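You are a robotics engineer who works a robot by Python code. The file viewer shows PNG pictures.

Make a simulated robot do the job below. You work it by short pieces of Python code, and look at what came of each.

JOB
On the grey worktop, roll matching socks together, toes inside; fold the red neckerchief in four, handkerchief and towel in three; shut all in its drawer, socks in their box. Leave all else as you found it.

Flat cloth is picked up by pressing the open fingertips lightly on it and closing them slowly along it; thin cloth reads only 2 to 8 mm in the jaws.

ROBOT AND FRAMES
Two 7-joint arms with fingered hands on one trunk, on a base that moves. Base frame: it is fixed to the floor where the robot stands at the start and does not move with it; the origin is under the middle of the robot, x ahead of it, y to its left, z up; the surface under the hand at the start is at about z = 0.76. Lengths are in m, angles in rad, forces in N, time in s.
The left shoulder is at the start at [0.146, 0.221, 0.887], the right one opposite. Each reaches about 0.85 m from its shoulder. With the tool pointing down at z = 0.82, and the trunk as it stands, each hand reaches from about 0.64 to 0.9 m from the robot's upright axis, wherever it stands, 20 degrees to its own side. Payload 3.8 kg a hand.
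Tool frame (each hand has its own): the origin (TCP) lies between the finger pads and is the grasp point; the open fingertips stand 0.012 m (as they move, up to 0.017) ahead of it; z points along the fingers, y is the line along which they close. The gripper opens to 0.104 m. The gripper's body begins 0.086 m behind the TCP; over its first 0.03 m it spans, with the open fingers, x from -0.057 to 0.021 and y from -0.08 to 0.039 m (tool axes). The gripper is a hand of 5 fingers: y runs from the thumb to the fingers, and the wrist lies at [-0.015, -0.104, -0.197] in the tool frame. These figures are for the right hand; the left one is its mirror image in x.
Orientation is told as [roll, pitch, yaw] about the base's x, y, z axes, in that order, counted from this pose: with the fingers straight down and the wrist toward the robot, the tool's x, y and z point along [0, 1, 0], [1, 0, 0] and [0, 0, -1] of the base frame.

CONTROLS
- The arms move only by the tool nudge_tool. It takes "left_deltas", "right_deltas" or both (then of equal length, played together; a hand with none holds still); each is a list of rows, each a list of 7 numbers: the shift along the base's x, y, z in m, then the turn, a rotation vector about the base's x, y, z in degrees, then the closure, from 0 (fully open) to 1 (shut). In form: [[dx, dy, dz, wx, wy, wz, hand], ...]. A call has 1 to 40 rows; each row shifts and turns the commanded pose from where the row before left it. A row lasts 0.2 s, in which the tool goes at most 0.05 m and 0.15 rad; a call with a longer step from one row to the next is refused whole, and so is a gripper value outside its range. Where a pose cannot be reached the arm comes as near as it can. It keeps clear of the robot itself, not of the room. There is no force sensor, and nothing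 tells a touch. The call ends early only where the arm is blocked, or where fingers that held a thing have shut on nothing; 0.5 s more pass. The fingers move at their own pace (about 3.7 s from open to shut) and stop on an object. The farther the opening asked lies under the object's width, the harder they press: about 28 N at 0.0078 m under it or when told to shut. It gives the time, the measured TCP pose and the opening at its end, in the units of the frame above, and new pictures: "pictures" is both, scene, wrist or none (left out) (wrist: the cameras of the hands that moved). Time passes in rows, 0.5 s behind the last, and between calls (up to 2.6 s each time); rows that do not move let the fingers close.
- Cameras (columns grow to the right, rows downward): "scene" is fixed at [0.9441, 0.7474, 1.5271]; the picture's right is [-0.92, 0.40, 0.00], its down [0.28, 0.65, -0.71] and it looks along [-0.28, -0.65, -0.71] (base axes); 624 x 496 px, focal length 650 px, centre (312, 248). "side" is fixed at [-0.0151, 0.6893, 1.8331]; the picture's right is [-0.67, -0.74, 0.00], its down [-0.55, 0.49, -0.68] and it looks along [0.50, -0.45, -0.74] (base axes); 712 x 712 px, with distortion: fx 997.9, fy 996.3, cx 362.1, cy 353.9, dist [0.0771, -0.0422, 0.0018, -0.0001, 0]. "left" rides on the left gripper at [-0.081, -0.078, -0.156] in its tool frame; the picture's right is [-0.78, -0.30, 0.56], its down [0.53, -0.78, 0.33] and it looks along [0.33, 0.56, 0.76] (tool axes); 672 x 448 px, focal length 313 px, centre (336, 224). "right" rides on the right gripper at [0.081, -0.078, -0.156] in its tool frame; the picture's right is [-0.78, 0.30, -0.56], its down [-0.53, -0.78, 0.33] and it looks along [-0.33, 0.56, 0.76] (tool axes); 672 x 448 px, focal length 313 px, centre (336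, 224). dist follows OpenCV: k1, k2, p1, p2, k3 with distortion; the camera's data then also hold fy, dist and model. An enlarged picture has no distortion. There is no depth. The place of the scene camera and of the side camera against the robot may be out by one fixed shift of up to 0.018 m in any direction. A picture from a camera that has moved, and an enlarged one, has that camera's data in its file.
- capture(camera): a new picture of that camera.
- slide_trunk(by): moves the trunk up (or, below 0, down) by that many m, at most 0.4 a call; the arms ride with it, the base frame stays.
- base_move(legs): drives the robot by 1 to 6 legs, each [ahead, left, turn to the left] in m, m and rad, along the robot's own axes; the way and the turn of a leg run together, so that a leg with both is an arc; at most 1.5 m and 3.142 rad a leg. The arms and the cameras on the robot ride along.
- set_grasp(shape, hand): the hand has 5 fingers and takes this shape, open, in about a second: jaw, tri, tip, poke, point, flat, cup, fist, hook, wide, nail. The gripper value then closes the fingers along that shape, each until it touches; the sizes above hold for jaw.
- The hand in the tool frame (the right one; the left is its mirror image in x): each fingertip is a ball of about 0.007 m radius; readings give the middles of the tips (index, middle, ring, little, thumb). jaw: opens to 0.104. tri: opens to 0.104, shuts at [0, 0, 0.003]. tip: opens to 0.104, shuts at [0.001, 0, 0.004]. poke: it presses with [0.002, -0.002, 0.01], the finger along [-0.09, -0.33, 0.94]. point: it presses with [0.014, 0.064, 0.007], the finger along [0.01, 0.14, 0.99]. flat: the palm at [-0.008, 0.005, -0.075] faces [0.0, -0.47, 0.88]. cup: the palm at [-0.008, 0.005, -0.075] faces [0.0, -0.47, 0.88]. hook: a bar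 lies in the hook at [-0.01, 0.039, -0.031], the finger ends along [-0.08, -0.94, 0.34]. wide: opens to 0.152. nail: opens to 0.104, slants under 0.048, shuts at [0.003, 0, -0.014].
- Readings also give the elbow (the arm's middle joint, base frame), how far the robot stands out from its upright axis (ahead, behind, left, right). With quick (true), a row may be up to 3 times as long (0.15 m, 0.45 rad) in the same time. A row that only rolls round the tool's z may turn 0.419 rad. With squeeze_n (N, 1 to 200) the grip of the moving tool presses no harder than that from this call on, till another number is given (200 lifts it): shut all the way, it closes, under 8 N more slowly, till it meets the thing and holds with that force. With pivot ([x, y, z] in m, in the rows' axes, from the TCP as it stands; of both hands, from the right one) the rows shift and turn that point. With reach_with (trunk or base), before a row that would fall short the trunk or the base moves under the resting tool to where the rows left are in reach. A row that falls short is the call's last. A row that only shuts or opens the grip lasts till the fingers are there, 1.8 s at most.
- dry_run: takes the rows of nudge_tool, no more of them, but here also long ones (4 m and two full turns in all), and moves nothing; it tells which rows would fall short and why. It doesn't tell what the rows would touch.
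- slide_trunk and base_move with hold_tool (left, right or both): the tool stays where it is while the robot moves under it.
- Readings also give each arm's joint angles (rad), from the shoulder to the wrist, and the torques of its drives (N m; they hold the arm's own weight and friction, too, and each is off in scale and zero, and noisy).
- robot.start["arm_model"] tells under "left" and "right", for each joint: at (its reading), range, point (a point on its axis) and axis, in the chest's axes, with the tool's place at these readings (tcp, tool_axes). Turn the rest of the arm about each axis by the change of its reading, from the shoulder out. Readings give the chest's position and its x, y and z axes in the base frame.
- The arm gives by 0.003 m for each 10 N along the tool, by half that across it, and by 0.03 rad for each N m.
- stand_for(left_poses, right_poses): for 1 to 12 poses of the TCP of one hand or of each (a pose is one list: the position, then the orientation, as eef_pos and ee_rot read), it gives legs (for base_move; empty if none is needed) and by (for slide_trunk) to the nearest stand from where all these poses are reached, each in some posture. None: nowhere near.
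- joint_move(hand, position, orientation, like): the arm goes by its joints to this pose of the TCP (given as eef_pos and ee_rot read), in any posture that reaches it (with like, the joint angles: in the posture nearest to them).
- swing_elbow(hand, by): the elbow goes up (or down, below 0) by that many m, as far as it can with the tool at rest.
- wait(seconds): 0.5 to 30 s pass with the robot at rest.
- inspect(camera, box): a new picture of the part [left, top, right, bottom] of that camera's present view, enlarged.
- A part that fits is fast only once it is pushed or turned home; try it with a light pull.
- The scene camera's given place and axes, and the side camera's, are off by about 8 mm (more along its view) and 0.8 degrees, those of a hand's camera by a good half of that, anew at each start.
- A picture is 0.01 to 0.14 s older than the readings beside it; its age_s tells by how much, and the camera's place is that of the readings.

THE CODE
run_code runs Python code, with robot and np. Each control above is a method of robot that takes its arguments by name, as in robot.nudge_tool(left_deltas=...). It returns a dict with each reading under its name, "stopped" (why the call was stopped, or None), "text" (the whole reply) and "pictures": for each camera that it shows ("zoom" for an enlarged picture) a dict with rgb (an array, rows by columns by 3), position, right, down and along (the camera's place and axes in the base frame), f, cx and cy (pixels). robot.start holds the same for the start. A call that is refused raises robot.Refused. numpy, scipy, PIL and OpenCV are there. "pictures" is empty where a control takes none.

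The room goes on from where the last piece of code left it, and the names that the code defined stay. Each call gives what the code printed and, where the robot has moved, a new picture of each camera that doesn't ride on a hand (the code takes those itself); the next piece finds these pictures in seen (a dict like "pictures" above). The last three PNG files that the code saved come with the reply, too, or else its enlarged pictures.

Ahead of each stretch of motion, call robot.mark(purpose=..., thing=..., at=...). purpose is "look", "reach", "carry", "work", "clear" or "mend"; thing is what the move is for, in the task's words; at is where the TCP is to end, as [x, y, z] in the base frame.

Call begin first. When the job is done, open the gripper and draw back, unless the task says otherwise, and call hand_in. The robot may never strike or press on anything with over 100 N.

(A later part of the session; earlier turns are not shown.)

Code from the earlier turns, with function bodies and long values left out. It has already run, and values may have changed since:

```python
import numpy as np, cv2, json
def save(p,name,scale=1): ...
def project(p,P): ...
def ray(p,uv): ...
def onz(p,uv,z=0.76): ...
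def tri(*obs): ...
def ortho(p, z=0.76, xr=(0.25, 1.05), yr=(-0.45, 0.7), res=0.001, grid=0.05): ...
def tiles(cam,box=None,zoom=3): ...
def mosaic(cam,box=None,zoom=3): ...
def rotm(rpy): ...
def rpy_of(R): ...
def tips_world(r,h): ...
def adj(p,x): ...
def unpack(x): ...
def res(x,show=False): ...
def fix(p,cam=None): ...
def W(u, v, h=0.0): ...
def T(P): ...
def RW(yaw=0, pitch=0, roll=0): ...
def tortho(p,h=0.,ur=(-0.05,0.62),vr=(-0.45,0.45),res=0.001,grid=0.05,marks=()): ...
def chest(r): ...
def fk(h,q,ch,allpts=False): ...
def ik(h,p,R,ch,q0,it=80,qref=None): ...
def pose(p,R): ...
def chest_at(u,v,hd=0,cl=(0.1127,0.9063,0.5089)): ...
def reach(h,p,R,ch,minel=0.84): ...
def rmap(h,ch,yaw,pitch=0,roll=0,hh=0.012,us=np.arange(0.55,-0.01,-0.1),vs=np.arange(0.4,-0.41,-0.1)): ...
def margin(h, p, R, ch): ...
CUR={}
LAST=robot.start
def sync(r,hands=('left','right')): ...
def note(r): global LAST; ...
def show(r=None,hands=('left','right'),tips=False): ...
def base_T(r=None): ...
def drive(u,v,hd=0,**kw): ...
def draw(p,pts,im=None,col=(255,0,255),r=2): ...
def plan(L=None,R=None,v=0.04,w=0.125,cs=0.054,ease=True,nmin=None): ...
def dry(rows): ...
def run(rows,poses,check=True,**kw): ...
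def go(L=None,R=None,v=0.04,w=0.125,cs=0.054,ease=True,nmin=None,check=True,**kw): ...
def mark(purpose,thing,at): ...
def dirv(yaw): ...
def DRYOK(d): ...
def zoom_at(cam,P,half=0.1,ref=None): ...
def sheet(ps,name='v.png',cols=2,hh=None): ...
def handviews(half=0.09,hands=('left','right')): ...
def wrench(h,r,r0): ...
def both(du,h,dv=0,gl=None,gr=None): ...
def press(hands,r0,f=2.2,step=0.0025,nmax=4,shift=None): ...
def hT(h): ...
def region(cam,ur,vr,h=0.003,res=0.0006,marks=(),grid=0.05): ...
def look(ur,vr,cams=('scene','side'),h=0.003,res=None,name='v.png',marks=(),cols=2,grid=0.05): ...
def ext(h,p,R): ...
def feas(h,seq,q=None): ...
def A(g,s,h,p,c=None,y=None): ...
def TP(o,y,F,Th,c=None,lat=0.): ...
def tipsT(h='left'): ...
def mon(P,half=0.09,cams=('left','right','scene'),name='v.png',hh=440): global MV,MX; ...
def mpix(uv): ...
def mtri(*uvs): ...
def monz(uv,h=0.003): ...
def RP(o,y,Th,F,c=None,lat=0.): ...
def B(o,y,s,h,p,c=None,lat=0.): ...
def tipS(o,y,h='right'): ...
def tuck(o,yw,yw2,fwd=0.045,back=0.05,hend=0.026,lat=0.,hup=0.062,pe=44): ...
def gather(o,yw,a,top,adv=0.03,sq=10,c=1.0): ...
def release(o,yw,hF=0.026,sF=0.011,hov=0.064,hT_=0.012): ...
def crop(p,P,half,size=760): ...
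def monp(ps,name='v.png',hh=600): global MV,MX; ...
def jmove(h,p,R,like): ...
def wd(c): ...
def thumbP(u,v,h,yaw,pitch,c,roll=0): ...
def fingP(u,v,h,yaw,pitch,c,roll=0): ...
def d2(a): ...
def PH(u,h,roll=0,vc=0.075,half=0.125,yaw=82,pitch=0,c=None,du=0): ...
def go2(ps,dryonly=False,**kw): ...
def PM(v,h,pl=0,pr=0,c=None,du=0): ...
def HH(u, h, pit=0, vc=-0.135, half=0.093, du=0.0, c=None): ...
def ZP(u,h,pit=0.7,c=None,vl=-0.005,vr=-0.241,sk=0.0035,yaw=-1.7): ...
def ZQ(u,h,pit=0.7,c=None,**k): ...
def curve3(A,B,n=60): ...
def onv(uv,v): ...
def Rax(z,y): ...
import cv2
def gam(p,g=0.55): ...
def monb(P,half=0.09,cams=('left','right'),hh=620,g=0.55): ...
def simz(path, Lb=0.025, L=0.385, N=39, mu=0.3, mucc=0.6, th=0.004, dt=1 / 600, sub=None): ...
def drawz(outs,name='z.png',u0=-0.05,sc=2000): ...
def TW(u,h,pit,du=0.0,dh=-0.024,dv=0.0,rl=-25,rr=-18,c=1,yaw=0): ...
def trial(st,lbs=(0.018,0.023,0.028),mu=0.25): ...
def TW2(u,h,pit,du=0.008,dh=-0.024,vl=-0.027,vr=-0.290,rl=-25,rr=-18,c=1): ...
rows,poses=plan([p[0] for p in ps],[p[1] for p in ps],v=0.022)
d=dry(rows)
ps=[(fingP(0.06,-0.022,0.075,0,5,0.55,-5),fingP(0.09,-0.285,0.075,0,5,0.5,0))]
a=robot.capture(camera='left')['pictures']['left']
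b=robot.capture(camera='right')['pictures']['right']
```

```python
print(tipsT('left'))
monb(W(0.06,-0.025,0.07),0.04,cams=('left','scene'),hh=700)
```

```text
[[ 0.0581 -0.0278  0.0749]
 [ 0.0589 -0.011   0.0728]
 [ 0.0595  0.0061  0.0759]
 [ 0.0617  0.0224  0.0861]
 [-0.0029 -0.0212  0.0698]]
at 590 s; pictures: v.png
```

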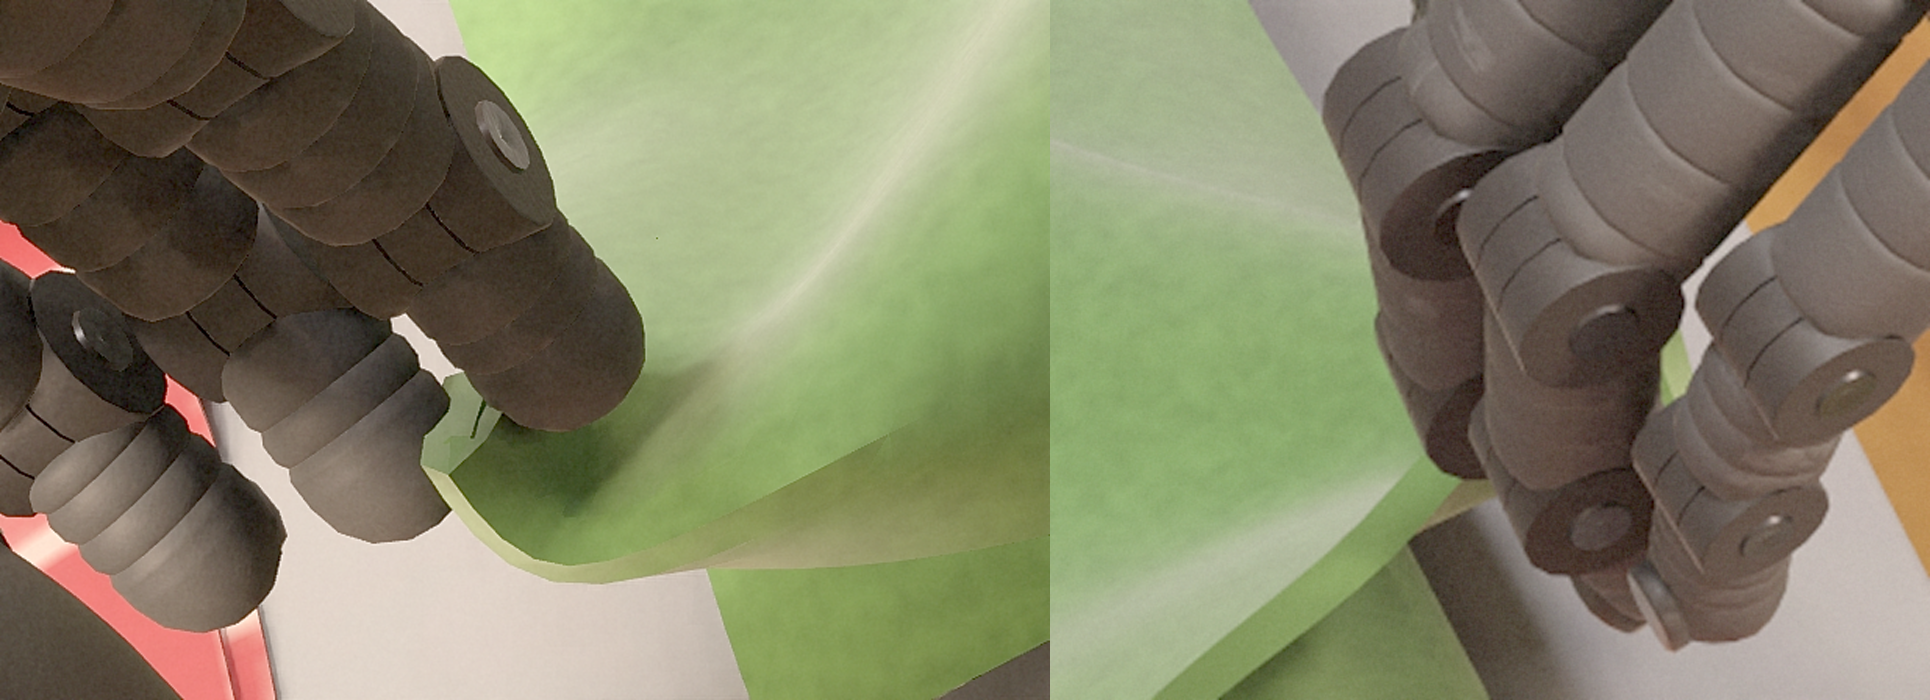

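```python
mark('mend','towel',W(0.025,-0.015,0.04))
go(L=[fingP(0.056,-0.012,0.036,0,3,0.55,-5)],v=0.02)
r=robot.set_grasp(shape='tip',hand='left'); note(r); CUR['left'][2]=0.0
show(hands=('left',)); print(tipsT('left'))
monb(W(0.07,-0.04,0.03),0.08,cams=('left','scene'),hh=700,g=0.7)
```

```text
t 592.0 stopped None
l T [ 0.0249 -0.0119  0.0379] err [-0.5 -0.1 -0.5] rot 0.1 w 0.092 c 0.00 q [ 1.79  0.78 -1.58  2.14  0.79 -1.35  1.49] tq [14.93, -0.94, 8.19, -0.52, -0.61, 0.07, 0.08] elbow [-0.19  0.34  0.24]
[[ 0.0828 -0.0132  0.0394]
 [ 0.0198  0.0008  0.0818]
 [ 0.0156  0.016   0.0872]
 [ 0.0133  0.0301  0.0907]
 [-0.0333 -0.0127  0.0334]]
at 592 s; pictures: scene, side, v.png
```

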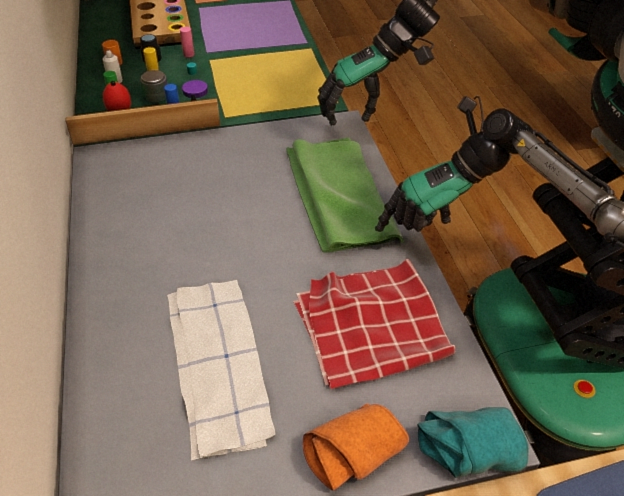

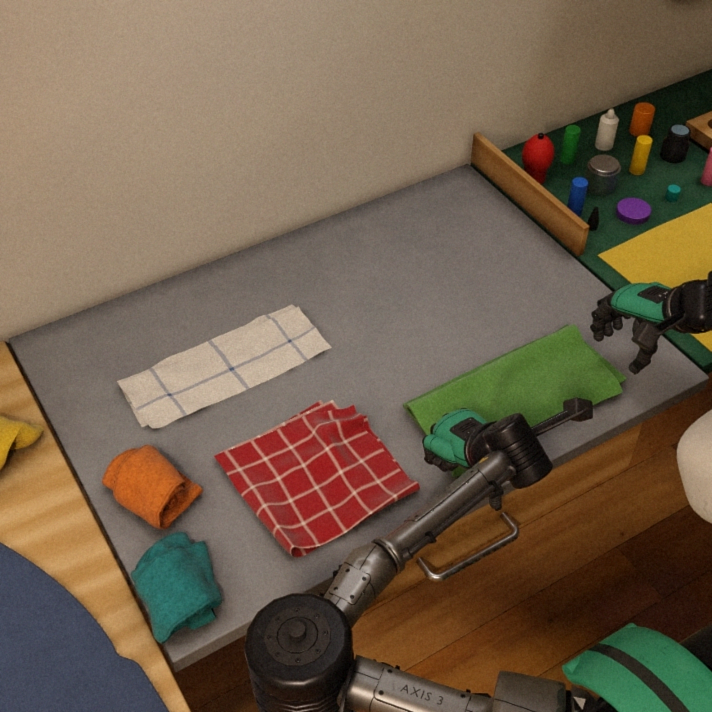

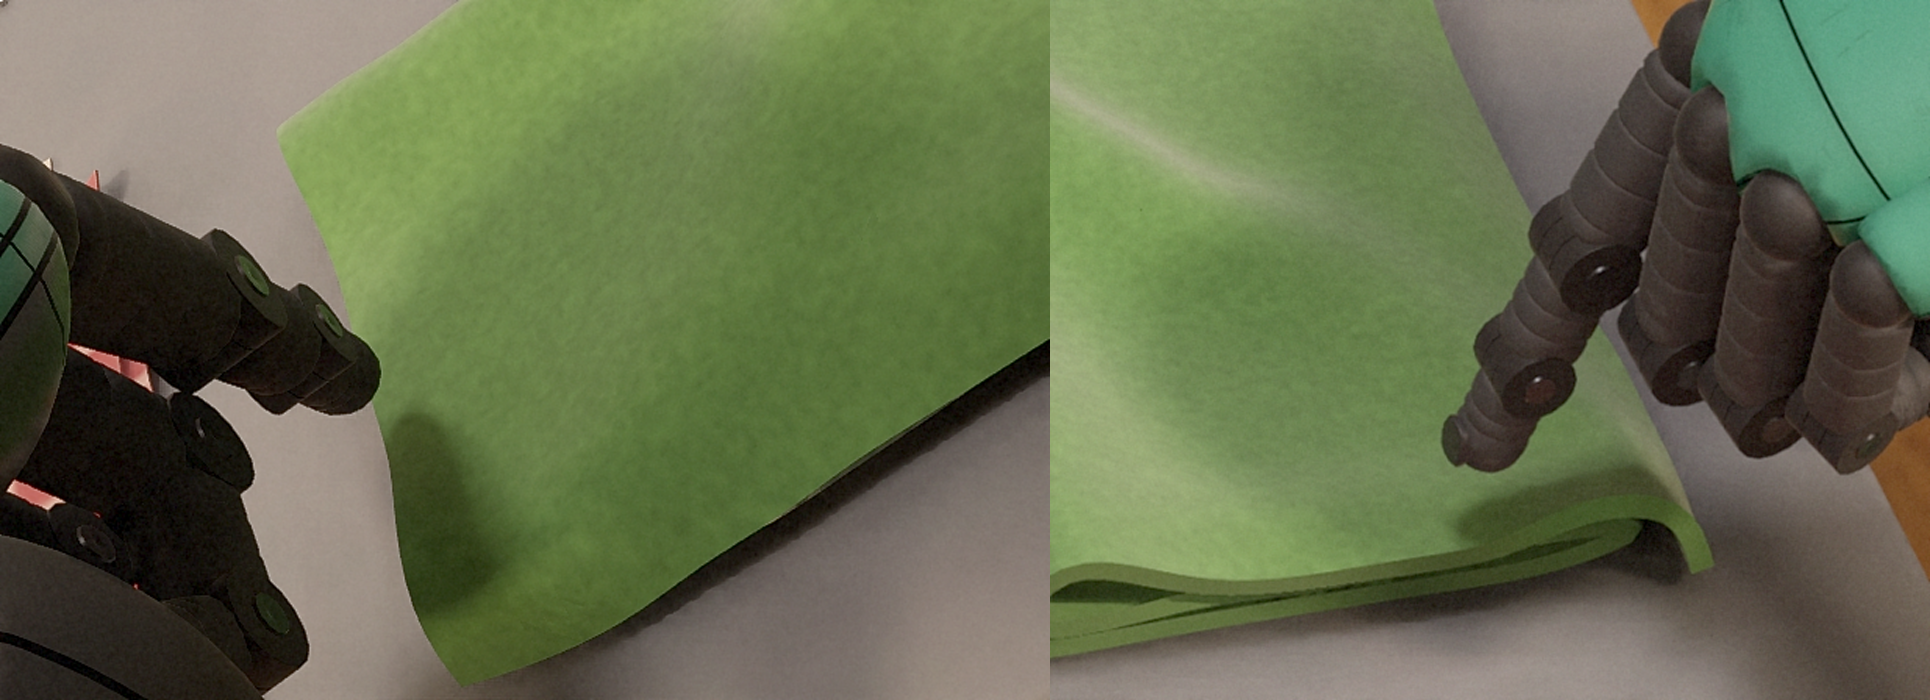

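```python
print(LAST['text'][:2500])
print(list(LAST.keys()))
mon(W(-0.04,0.0,-0.09),0.12,cams=('left','side'),hh=700)
a=robot.capture(camera='scene')['pictures']['scene']; save(a,'s1.png',2)
```

```text
time: 592.0
left_eef_pos: [0.4756, 0.0691, 0.7969]
left_ee_rot: [-0.089, -0.054, -0.178]
left_grip_width: 0.092
left_shape: tip
left_fingertips: [[-0.0012, 0.0579, 0.0017], [0.0087, -0.0028, -0.0451], [0.0233, -0.0066, -0.052], [0.0371, -0.0087, -0.0569], [-0.0007, -0.0584, 0.0014]]
left_joint angles: [1.789, 0.777, -1.585, 2.14, 0.792, -1.349, 1.487]
left_joint torques: [14.93, -0.94, 8.19, -0.52, -0.61, 0.07, 0.08]
left_elbow: [0.3308, 0.4491, 0.9991]
right_eef_pos: [0.4573, -0.2056, 0.8346]
right_ee_rot: [-0.005, -0.087, -0.178]
right_grip_width: 0.0509
right_shape: jaw
right_fingertips: [[0.0064, 0.0329, 0.0037], [-0.0104, 0.0327, 0.0036], [-0.0282, 0.0338, 0.0004], [-0.0417, 0.0357, -0.0117], [-0.0011, -0.0333, 0.0027]]
right_joint angles: [1.749, 1.185, -1.422, 2.143, 0.927, -1.216, 1.045]
right_joint torques: [12.37, 1.1, 7.5, 0.18, -0.79, 0.39, -0.11]
right_elbow: [0.0801, -0.4049, 1.006]
trunk travel left (down, up): [-0.114, 0.342]
robot x, y, heading: [-0.0565, 0.112, -0.182]
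stands out: [0.63, 0.37, 0.46, 0.55]
chest position: [-0.0039, 0.0992, 1.0307]
chest axes: [[0.9379, -0.1738, -0.3002], [0.1822, 0.9833, 0.0], [0.2952, -0.0547, 0.9539]]
['stopped', 'text', 'time', 'left_eef_pos', 'left_ee_rot', 'left_grip_width', 'left_shape', 'left_fingertips', 'left_joint angles', 'left_joint torques', 'left_elbow', 'right_eef_pos', 'right_ee_rot', 'right_grip_width', 'right_shape', 'right_fingertips', 'right_joint angles', 'right_joint torques', 'right_elbow', 'trunk travel left (down, up)', 'robot x, y, heading', 'stands out', 'chest position', 'chest axes', 'pictures']
at 592 s; pictures: v.png, s1.png
```

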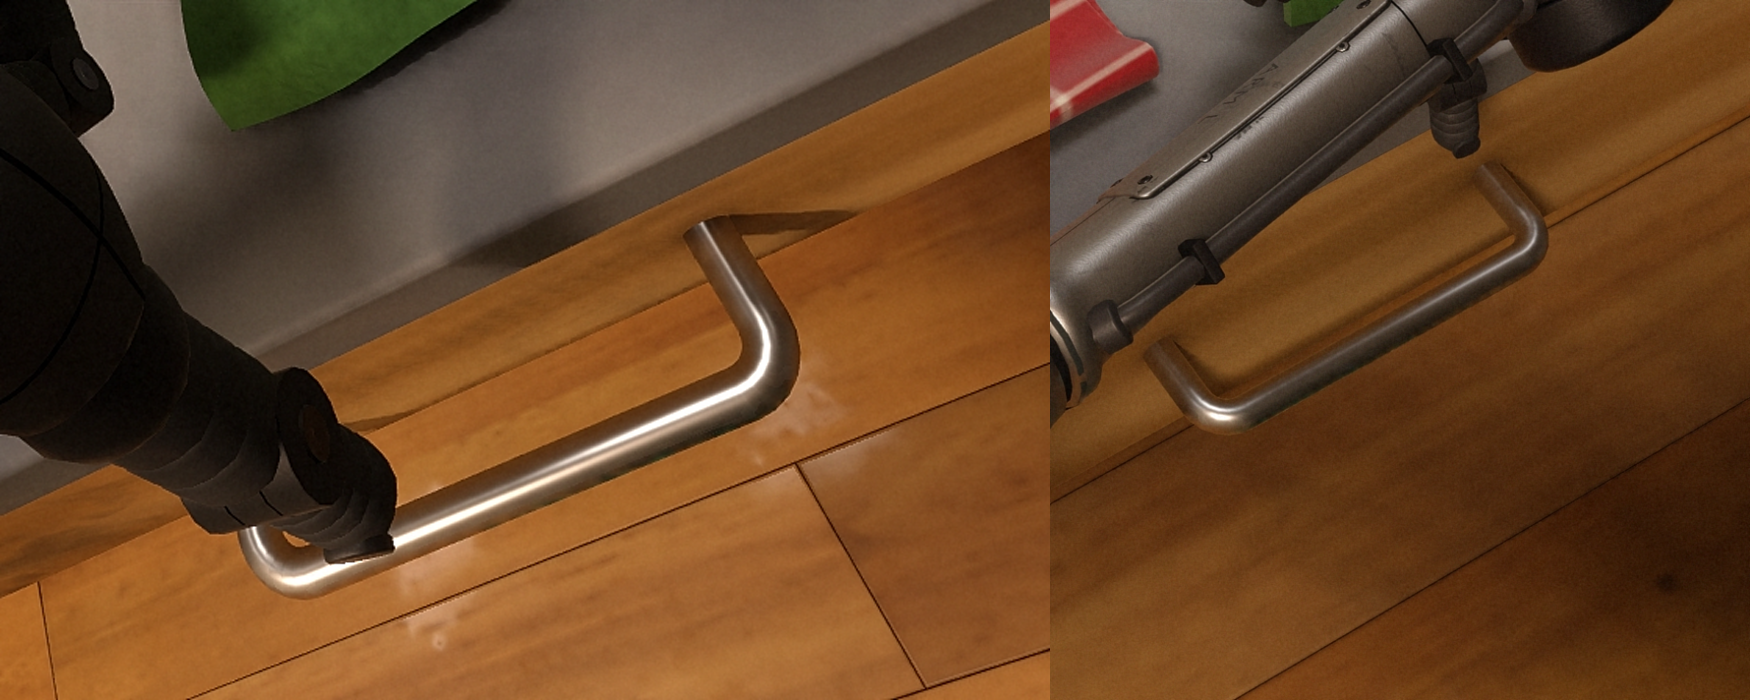

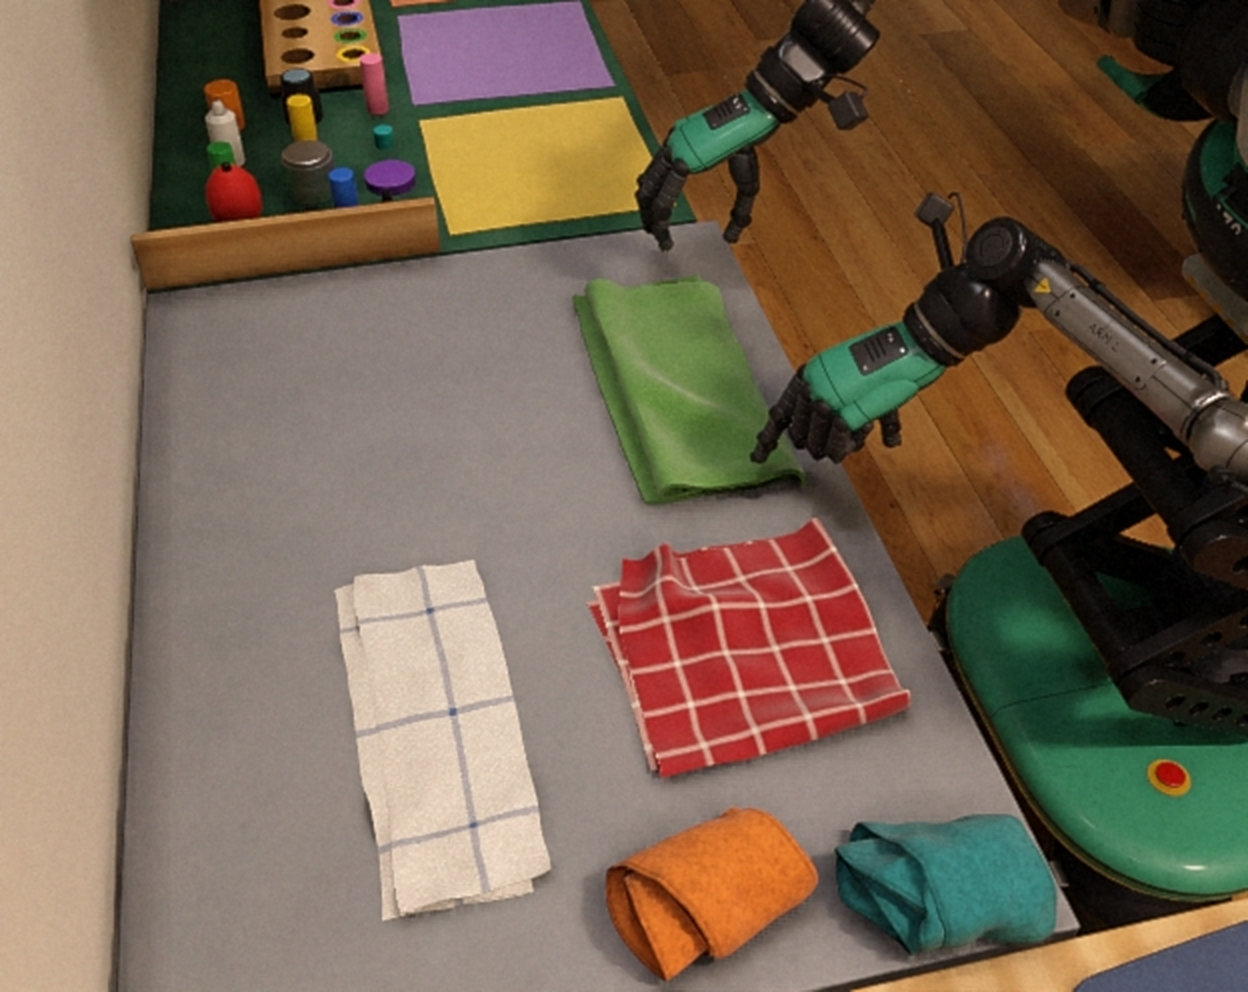

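```python
print('post root R',mtri((707,228),(1490,170)))
print('bar'); curve3([(740,392),(600,455),(450,520),(320,578)],[(1530,255),(1400,325),(1240,415)],100)
print('front bottom'); curve3([(450,410),(650,305),(900,195)],[(1050,500),(1300,358),(1600,185),(1749,102)],200)
print('top edge',[monz(p,0).round(3) for p in [(450,250),(700,135),(900,42)]])
sc=fix(robot.capture(camera='scene')['pictures']['scene'],'scene')
def ray(p,uv):
    d=p['along']+np.array(p['right'])*(uv[0]-p['cx'])/p['f']+np.array(p['down'])*(uv[1]-p['cy'])/p['f']; return np.array(p['position']),d
from scipy.optimize import least_squares
for a,b in [((1088,388),(1222,562)),((1045,532),(1150,695))]:
    f=lambda x:np.concatenate([project(sc,W(x[0],-0.064-x[2],x[1]))-np.array(a)/2,project(sc,W(x[0],-0.064+x[2],x[1]))-np.array(b)/2])
    s=least_squares(f,[-0.3,-0.2,0.1]); print('lift pivot u,h,half',s.x.round(3),np.abs(s.fun).max().round(1))
```

```text
post root R (array([ 0.007 , -0.0722, -0.0931]), [0.0011, 0.0011])
bar
(740, 392) [-0.025  -0.0588 -0.1031] 0.0001 8
(600, 455) [-0.0265 -0.0238 -0.0983] 0.0001 37
(450, 520) [-0.0272  0.0163 -0.0965] 0.0001 68
(320, 578) [-0.0281  0.0535 -0.0946] 0.0001 95
front bottom
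(450, 410) [ 0.0079  0.0235 -0.1573] 0.0001 54
(650, 305) [ 0.0142 -0.0444 -0.1693] 0.0001 87
(900, 195) [ 0.0124 -0.1201 -0.1636] 0.0002 124
top edge [array([-0.   , -0.033,  0.   ]), array([-0.002, -0.08 ,  0.   ]), array([-0.003, -0.113,  0.   ])]
lift pivot u,h,half [-0.359 -0.122  0.13 ] 0.3
lift pivot u,h,half [-0.358 -0.338  0.122] 0.0
at 592 s; pictures: none, as the robot has not moved
```

```python
for rl,p1 in [(0,30),(0,15),(-25,30),(-25,15),(-40,15)]:
    wp=[(W(-0.07,0.02,-0.02),RW(0,30,rl),0.7),(W(-0.025,0.02,-0.103),RW(0,30,rl),0.7)]
    n0=len(plan(wp,None)[0]['left'])
    res=[]
    for ue in (-0.12,-0.16,-0.20,-0.24,-0.28,-0.30):
        rows,poses=plan(wp+[(W(ue,0.02,-0.103),RW(0,p1,rl),0.7)],None); d=dry(rows)
        res.append((ue,DRYOK(d)))
        if not DRYOK(d): res.append(d['text'][:200]); break
    print(rl,p1,res)
```

```text
0 30 [(-0.12, False), 'left hand would fall short: row 8, 9, 10, 12 (row 8: joint 4 at its end (1 is at the shoulder); short by 0.008 m and 0.035 rad; another posture of the arm reaches the last pose; with reach_with the ro']
0 15 [(-0.12, False), 'left hand would fall short: row 8, 9, 10, 12 (row 8: joint 4 at its end (1 is at the shoulder); short by 0.008 m and 0.035 rad; another posture of the arm reaches the last pose; with reach_with the ro']
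-25 30 [(-0.12, False), 'left hand would fall short: row 7, 8, 9, 10, 11, 13 (row 7: joint 4 at its end (1 is at the shoulder); short by 0.008 m and 0.035 rad; another posture of the arm reaches the last pose; with reach_with']
-25 15 [(-0.12, False), 'left hand would fall short: row 7, 8, 9, 10, 11, 13 (row 7: joint 4 at its end (1 is at the shoulder); short by 0.008 m and 0.035 rad; another posture of the arm reaches the last pose; with reach_with']
-40 15 [(-0.12, False), 'left hand would fall short: row 6, 7, 8, 9, 10 (row 6: joint 4 at its end (1 is at the shoulder); short by 0.004 m and 0.017 rad; another posture of the arm reaches the last pose; with reach_with the ']
at 592 s; pictures: scene, side
```

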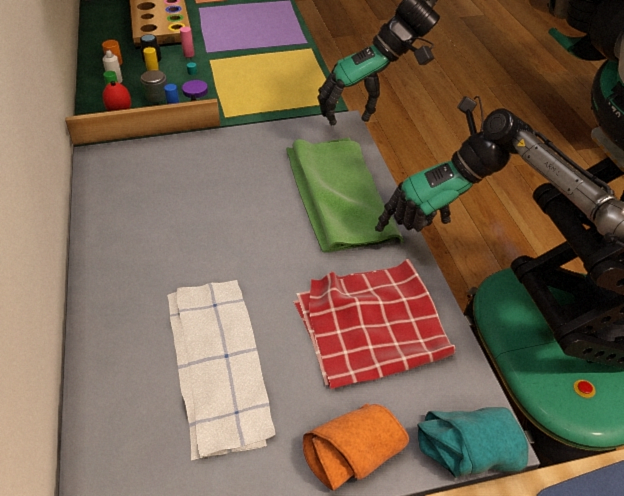

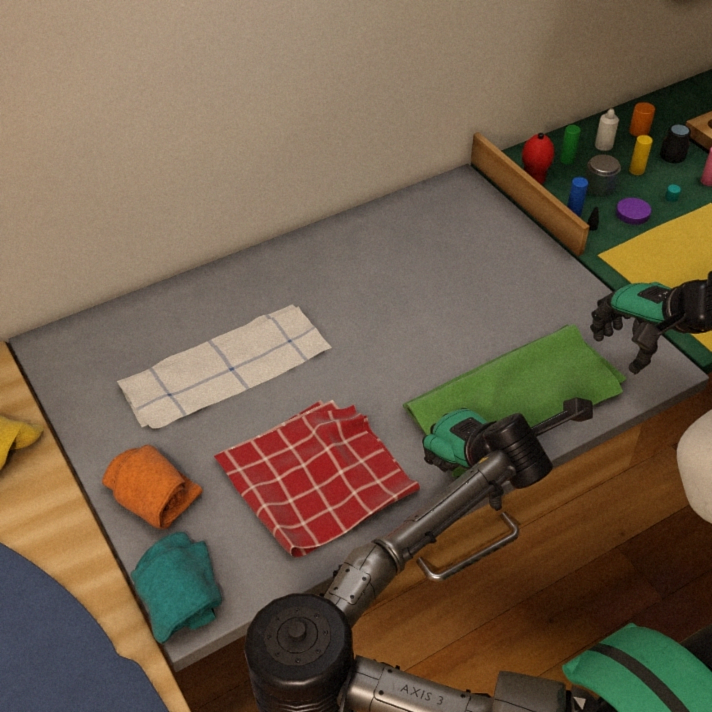

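```python
wp=[(W(-0.025,-0.018,0.035),RW(0,10,0),0.45),(W(-0.048,-0.02,-0.025),RW(0,22,0),0.72),(W(-0.031,-0.02,-0.075),RW(0,33,0),0.72),(W(-0.026,-0.02,-0.103),RW(0,33,0),0.72)]
rows,poses=plan(wp,None); d=dry(rows); print(DRYOK(d),d['text'][:300])
for ue in (-0.08,-0.11,-0.14,-0.17):
    rows,poses=plan(wp+[(W(ue,-0.02,-0.103),RW(0,30,0),0.72)],None); d=dry(rows); print(ue,DRYOK(d),'' if DRYOK(d) else d['text'][:300])
```

```text
True every row is in reach
left fingertips at the last pose, as now bent (base frame): [[0.472, 0.061, 0.686], [0.397, 0.083, 0.693], [0.392, 0.101, 0.698], [0.39, 0.112, 0.701], [0.376, 0.078, 0.622]]
-0.08 True 
-0.11 True 
-0.14 True 
-0.17 True
at 592 s; pictures: scene, side
```

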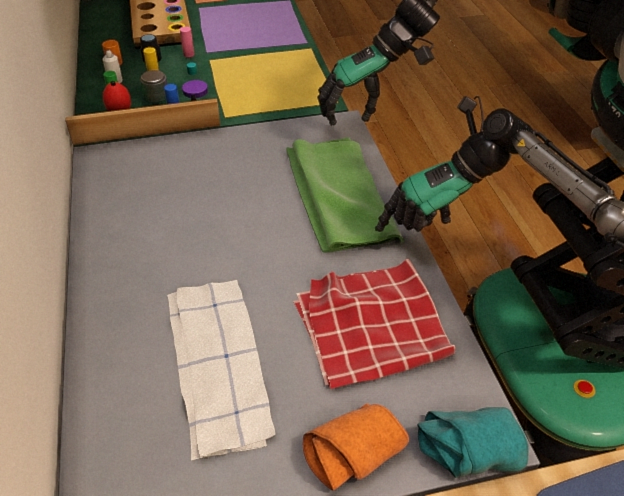

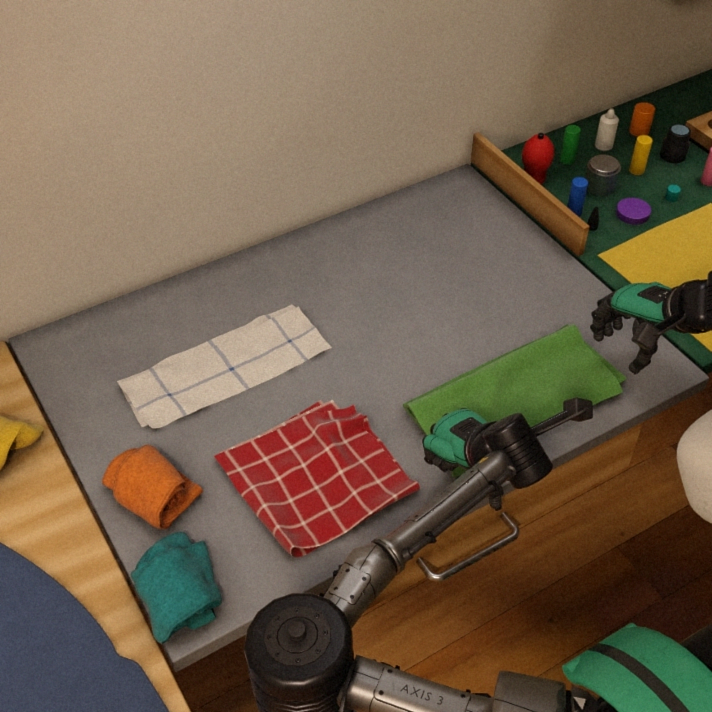

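```python
mark('reach','drawer handle',W(-0.026,-0.02,-0.103))
r=robot.set_grasp(shape='jaw',hand='left'); note(r); CUR['left'][2]=0.0
wp=[(W(-0.02,-0.018,0.04),RW(0,10,0),0.40),(W(-0.048,-0.02,-0.02),RW(0,22,0),0.72),(W(-0.04,-0.02,-0.055),RW(0,30,0),0.72)]
go(L=wp,cs=0.06); show(hands=('left',)); print(tipsT('left'))
monb(W(-0.03,0.0,-0.09),0.09,cams=('left','side'),hh=700,g=0.7)
```

```text
t 596.6 stopped None
l T [-0.0411 -0.0197 -0.0552] err [-1.   0.5 -0.2] rot 0.4 w 0.0293 c 0.72 q [ 1.6   0.62 -2.06  2.29 -0.16 -1.68  1.96] tq [11.94, -0.97, 6.16, 1.35, -0.77, -0.39, 0.12] elbow [-0.17  0.3   0.18]
[[-0.0202 -0.0257 -0.0481]
 [-0.0201 -0.0092 -0.0474]
 [-0.0219  0.0075 -0.0447]
 [-0.0266  0.0236 -0.0321]
 [-0.0579 -0.0191 -0.0693]]
at 597 s; pictures: scene, side, v.png
```

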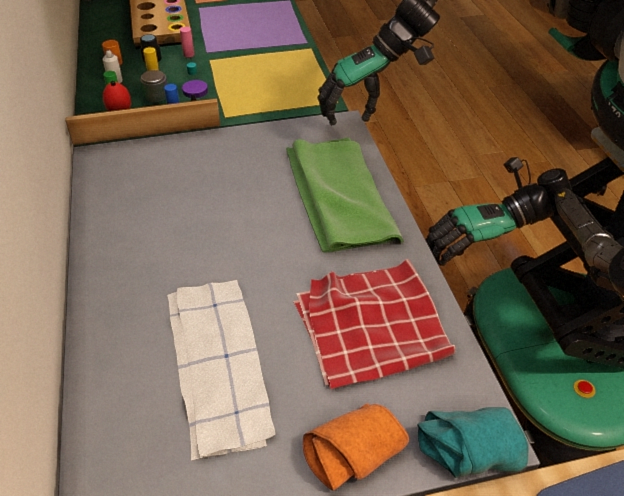

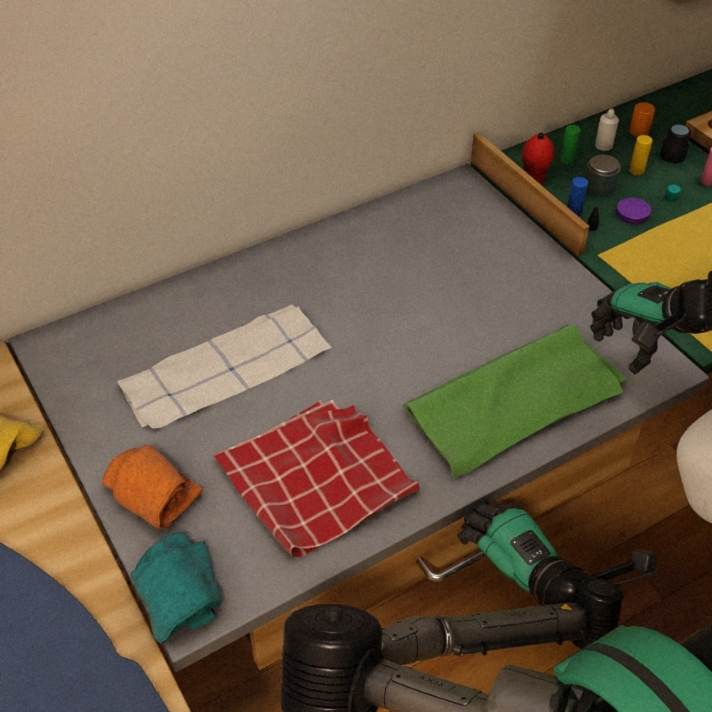

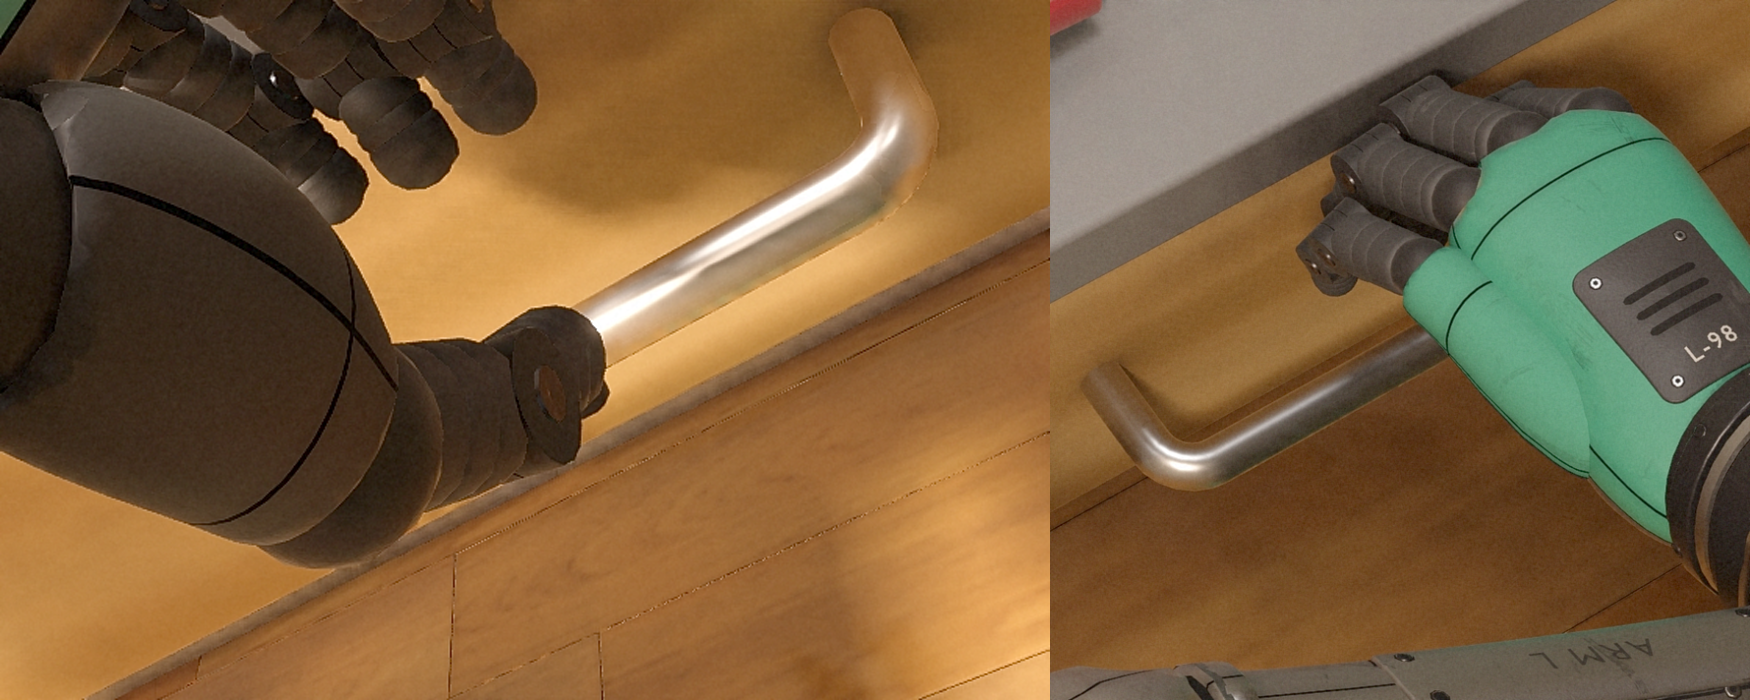

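```python
C0=T(W(0.0249,-0.0119,0.0379)+RW(0,3,-5)@np.array([-0.081,-0.078,-0.156]))
A=np.array([-0.025,-0.0588,-0.1031]);B=np.array([-0.0281,0.0535,-0.0946]); n=np.cross(A-C0,B-C0)
for uv in [(640,312),(750,252),(850,198)]:
    a=monz(uv,0.0); b=monz(uv,-0.1); t=((C0-a)@n)/((b-a)@n); print((a+t*(b-a)).round(4))
P=np.array([0.007,-0.0722,-0.0931]); a=monz((862,35),0.0); b=monz((862,35),-0.1)
s=np.linalg.lstsq(np.stack([P-C0,-(b-a)],1),a-C0,rcond=None)[0]; print('root',(C0+s[0]*(P-C0)).round(4),(a+s[1]*(b-a)).round(4))
curve3([(640,312),(750,252)],[(1190,470),(1300,417),(1440,345),(1600,262),(1700,210)],200)
```

```text
[-0.0264 -0.0191 -0.0973]
[-0.0259 -0.041  -0.0981]
[-0.0255 -0.0598 -0.0989]
root [ 0.0076 -0.0721 -0.0958] [ 0.0078 -0.0731 -0.0958]
(640, 312) [ 0.0977 -0.0809 -0.2775] 0.1482 195
(750, 252) [ 0.1837 -0.1131 -0.3864] 0.1877 199
at 597 s; pictures: none, as the robot has not moved
```

```python
def ray(p,uv):
    x=(uv[0]-p['cx'])/p['f']; y=(uv[1]-p['cy'])/p.get('fy',p['f'])
    if p.get('dist') is not None:
        x,y=cv2.undistortPoints(np.array([[[x,y]]],float),np.eye(3),np.array(p['dist'],float))[0,0]
    d=np.array(p['along'])+np.array(p['right'])*x+np.array(p['down'])*y
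    return np.array(p['position']),d/np.linalg.norm(d)
curve3([(640,312),(750,252)],[(1190,470),(1300,417),(1440,345),(1600,262),(1700,210)],200)
r0=LAST
RH=RW(0,33,0)
go(L=[(W(-0.030,-0.02,-0.08),RH,0.72),(W(-0.0255,-0.02,-0.104),RH,0.72)],v=0.02)
print('F',wrench('left',LAST,r0).round(1)); show(hands=('left',)); print(tipsT('left'))
r1=LAST
go(L=[(None,None,1.0)],cs=0.06,squeeze_n=28)
print('F',wrench('left',LAST,r1).round(1)); show(hands=('left',)); print(tipsT('left'))
monb(W(-0.03,-0.01,-0.09),0.06,cams=('left','side'),hh=700,g=0.7)
```

```text
(640, 312) [-0.0316 -0.0216 -0.0931] 0.0 110
(750, 252) [-0.0321 -0.0431 -0.0932] 0.0001 131
F [-0.6 -0.8 -0.3]
t 597.9 stopped None
l T [-0.0262 -0.0199 -0.104 ] err [-0.7  0.2  0. ] rot 0.3 w 0.0289 c 0.72 q [ 1.52  0.56 -2.13  2.12 -0.29 -1.63  2.04] tq [13.4, -0.03, 6.14, 1.18, -0.72, -0.48, 0.04] elbow [-0.17  0.29  0.15]
[[-0.0057 -0.0259 -0.0958]
 [-0.0062 -0.0098 -0.0956]
 [-0.0076  0.0072 -0.0923]
 [-0.0129  0.0232 -0.0798]
 [-0.0434 -0.0195 -0.1191]]
F [ 3.   1.1 -4.7]
t 600.7 stopped None
l T [-0.0245 -0.0194 -0.1073] err [ 1.1  0.4 -3.3] rot 0.3 w 0.0042 c 1.00 q [ 1.52  0.56 -2.13  2.11 -0.29 -1.63  2.04] tq [13.95, -1.6, 7.24, 2.89, -1.34, -0.53, 0.41] elbow [-0.17  0.29  0.15]
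[[-0.0169 -0.0269 -0.1058]
 [-0.02   -0.0084 -0.1062]
 [-0.0178  0.009  -0.1027]
 [-0.0183  0.0223 -0.0888]
 [-0.025  -0.0207 -0.1075]]
at 601 s; pictures: scene, side, v.png
```

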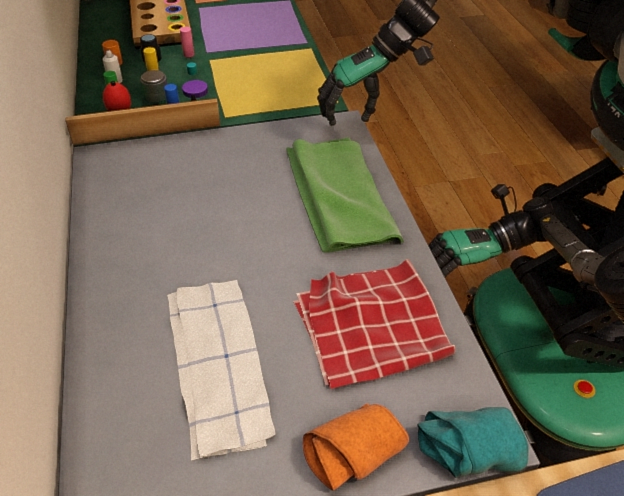

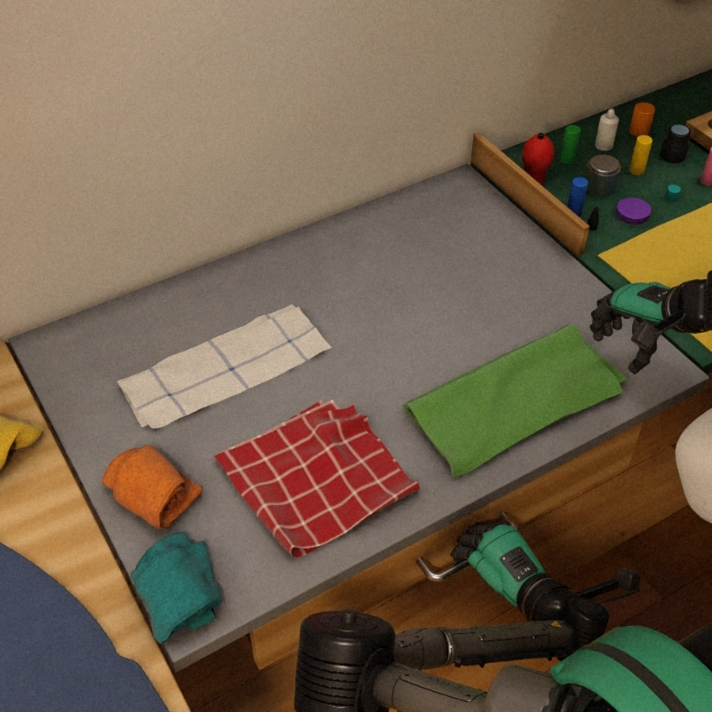

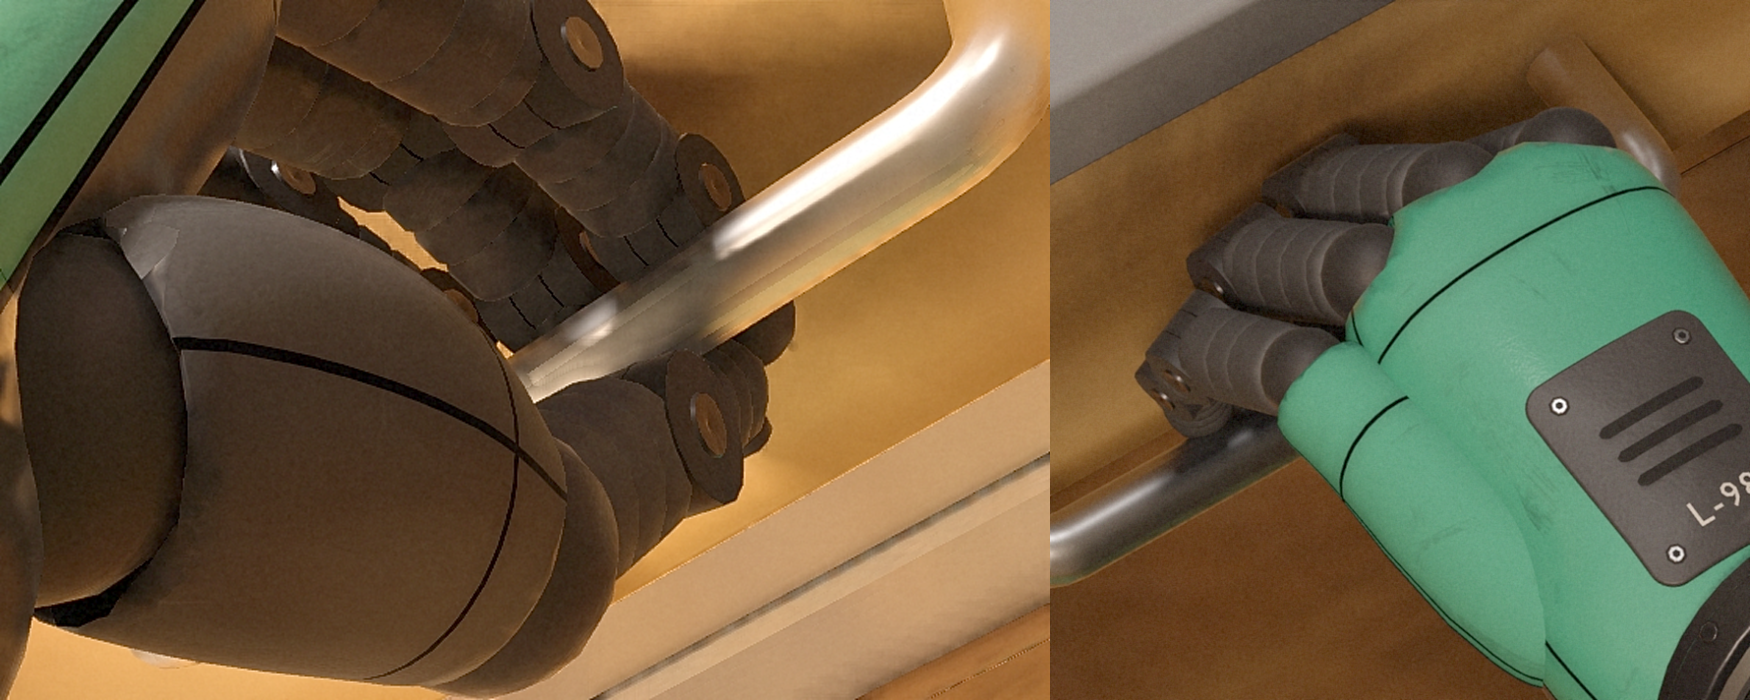

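```python
mark('work','drawer',W(-0.29,-0.02,-0.106))
go(L=[(W(-0.115,-0.02,-0.106),)],v=0.016)
print('F',wrench('left',LAST,r0).round(1)); show(hands=('left',)); print(tipsT('left'))
a=robot.capture(camera='left')['pictures']['left']; save(gam(a,0.7),'s1.png',2)
```

```text
F [14.7 -3.5 -8.9]
t 602.6 stopped None
l T [-0.1115 -0.019  -0.1098] err [ 3.7  0.3 -3.8] rot 0.3 w 0.0023 c 1.00 q [ 1.23  0.61 -2.06  2.25 -0.56 -1.8   1.89] tq [8.07, -1.29, 3.62, 5.81, -1.16, -0.82, 0.24] elbow [-0.22  0.3   0.09]
[[-0.1032 -0.0252 -0.1081]
 [-0.1083 -0.0076 -0.1082]
 [-0.1048  0.0093 -0.1052]
 [-0.1038  0.0231 -0.0913]
 [-0.1112 -0.0199 -0.1105]]
at 603 s; pictures: scene, side, s1.png
```

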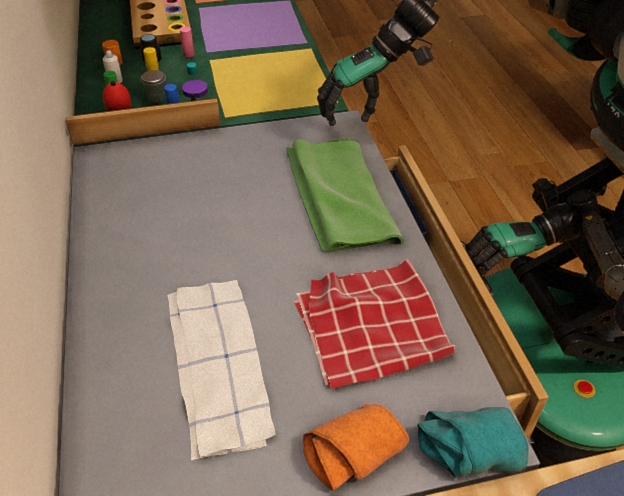

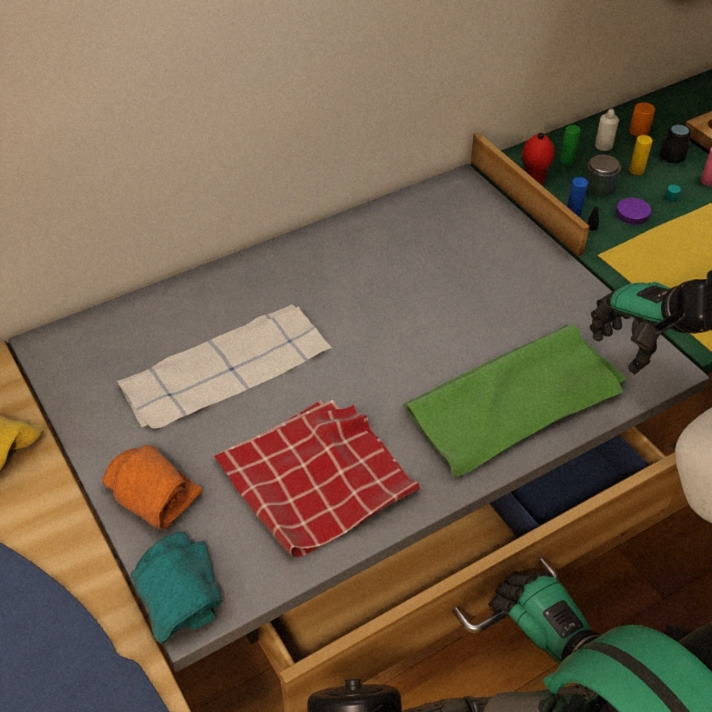

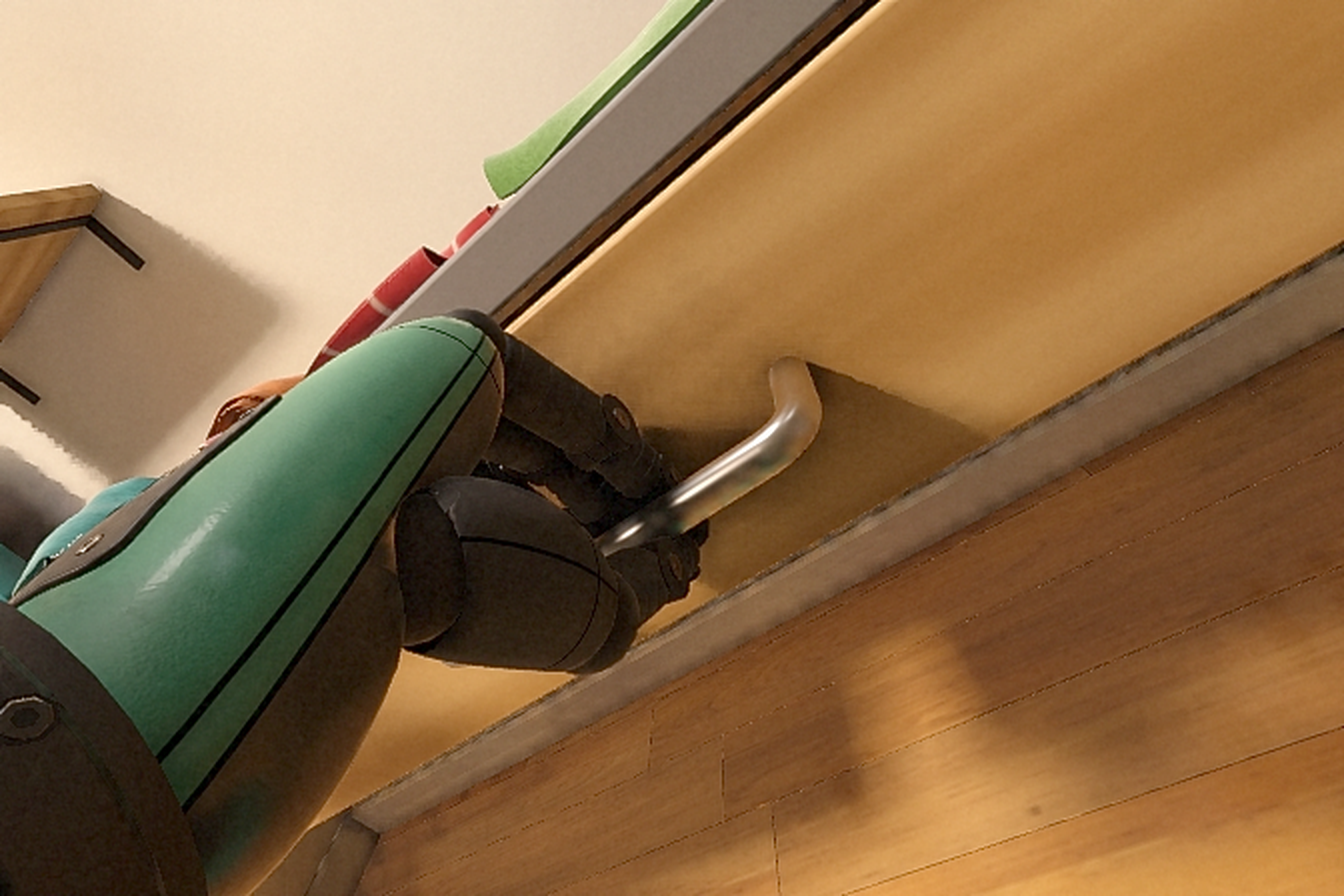

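```python
r=robot.base_move(legs=[[-0.16,0,0]]); note(r); print(r['stopped'],base_T(r)); sync(r)
print('F',wrench('left',LAST,r0).round(1)); show(); print(tipsT('left'))
mon(W(-0.12,0.0,-0.08),0.38,cams=('scene','side'),hh=800)
```

```text
None (array([-0.6704, -0.0685]), np.float64(-0.12053609186789997))
F [ 4.5 -0.6 -9.9]
t 604.7 stopped None
l T [-0.2764 -0.0185 -0.1092] err [0. 0. 0.] rot 0.0 w 0.0008 c 1.00 q [ 1.22  0.61 -2.06  2.26 -0.57 -1.81  1.9 ] tq [12.91, -1.05, 7.66, 4.48, -2.19, -0.72, 0.4] elbow [-0.38  0.3   0.09]
r T [-0.1052 -0.2849  0.0752] err [0. 0. 0.] rot 0.0 w 0.0509 c 0.50 q [ 1.75  1.18 -1.42  2.14  0.93 -1.22  1.04] tq [12.34, 0.99, 7.49, 0.17, -0.74, 0.4, -0.09] elbow [-0.44 -0.55  0.25]
[[-0.2694 -0.0254 -0.1083]
 [-0.2735 -0.0075 -0.1086]
 [-0.2709  0.0085 -0.1059]
 [-0.2714  0.024  -0.0921]
 [-0.2776 -0.0189 -0.1097]]
at 605 s; pictures: scene, side, v.png
```

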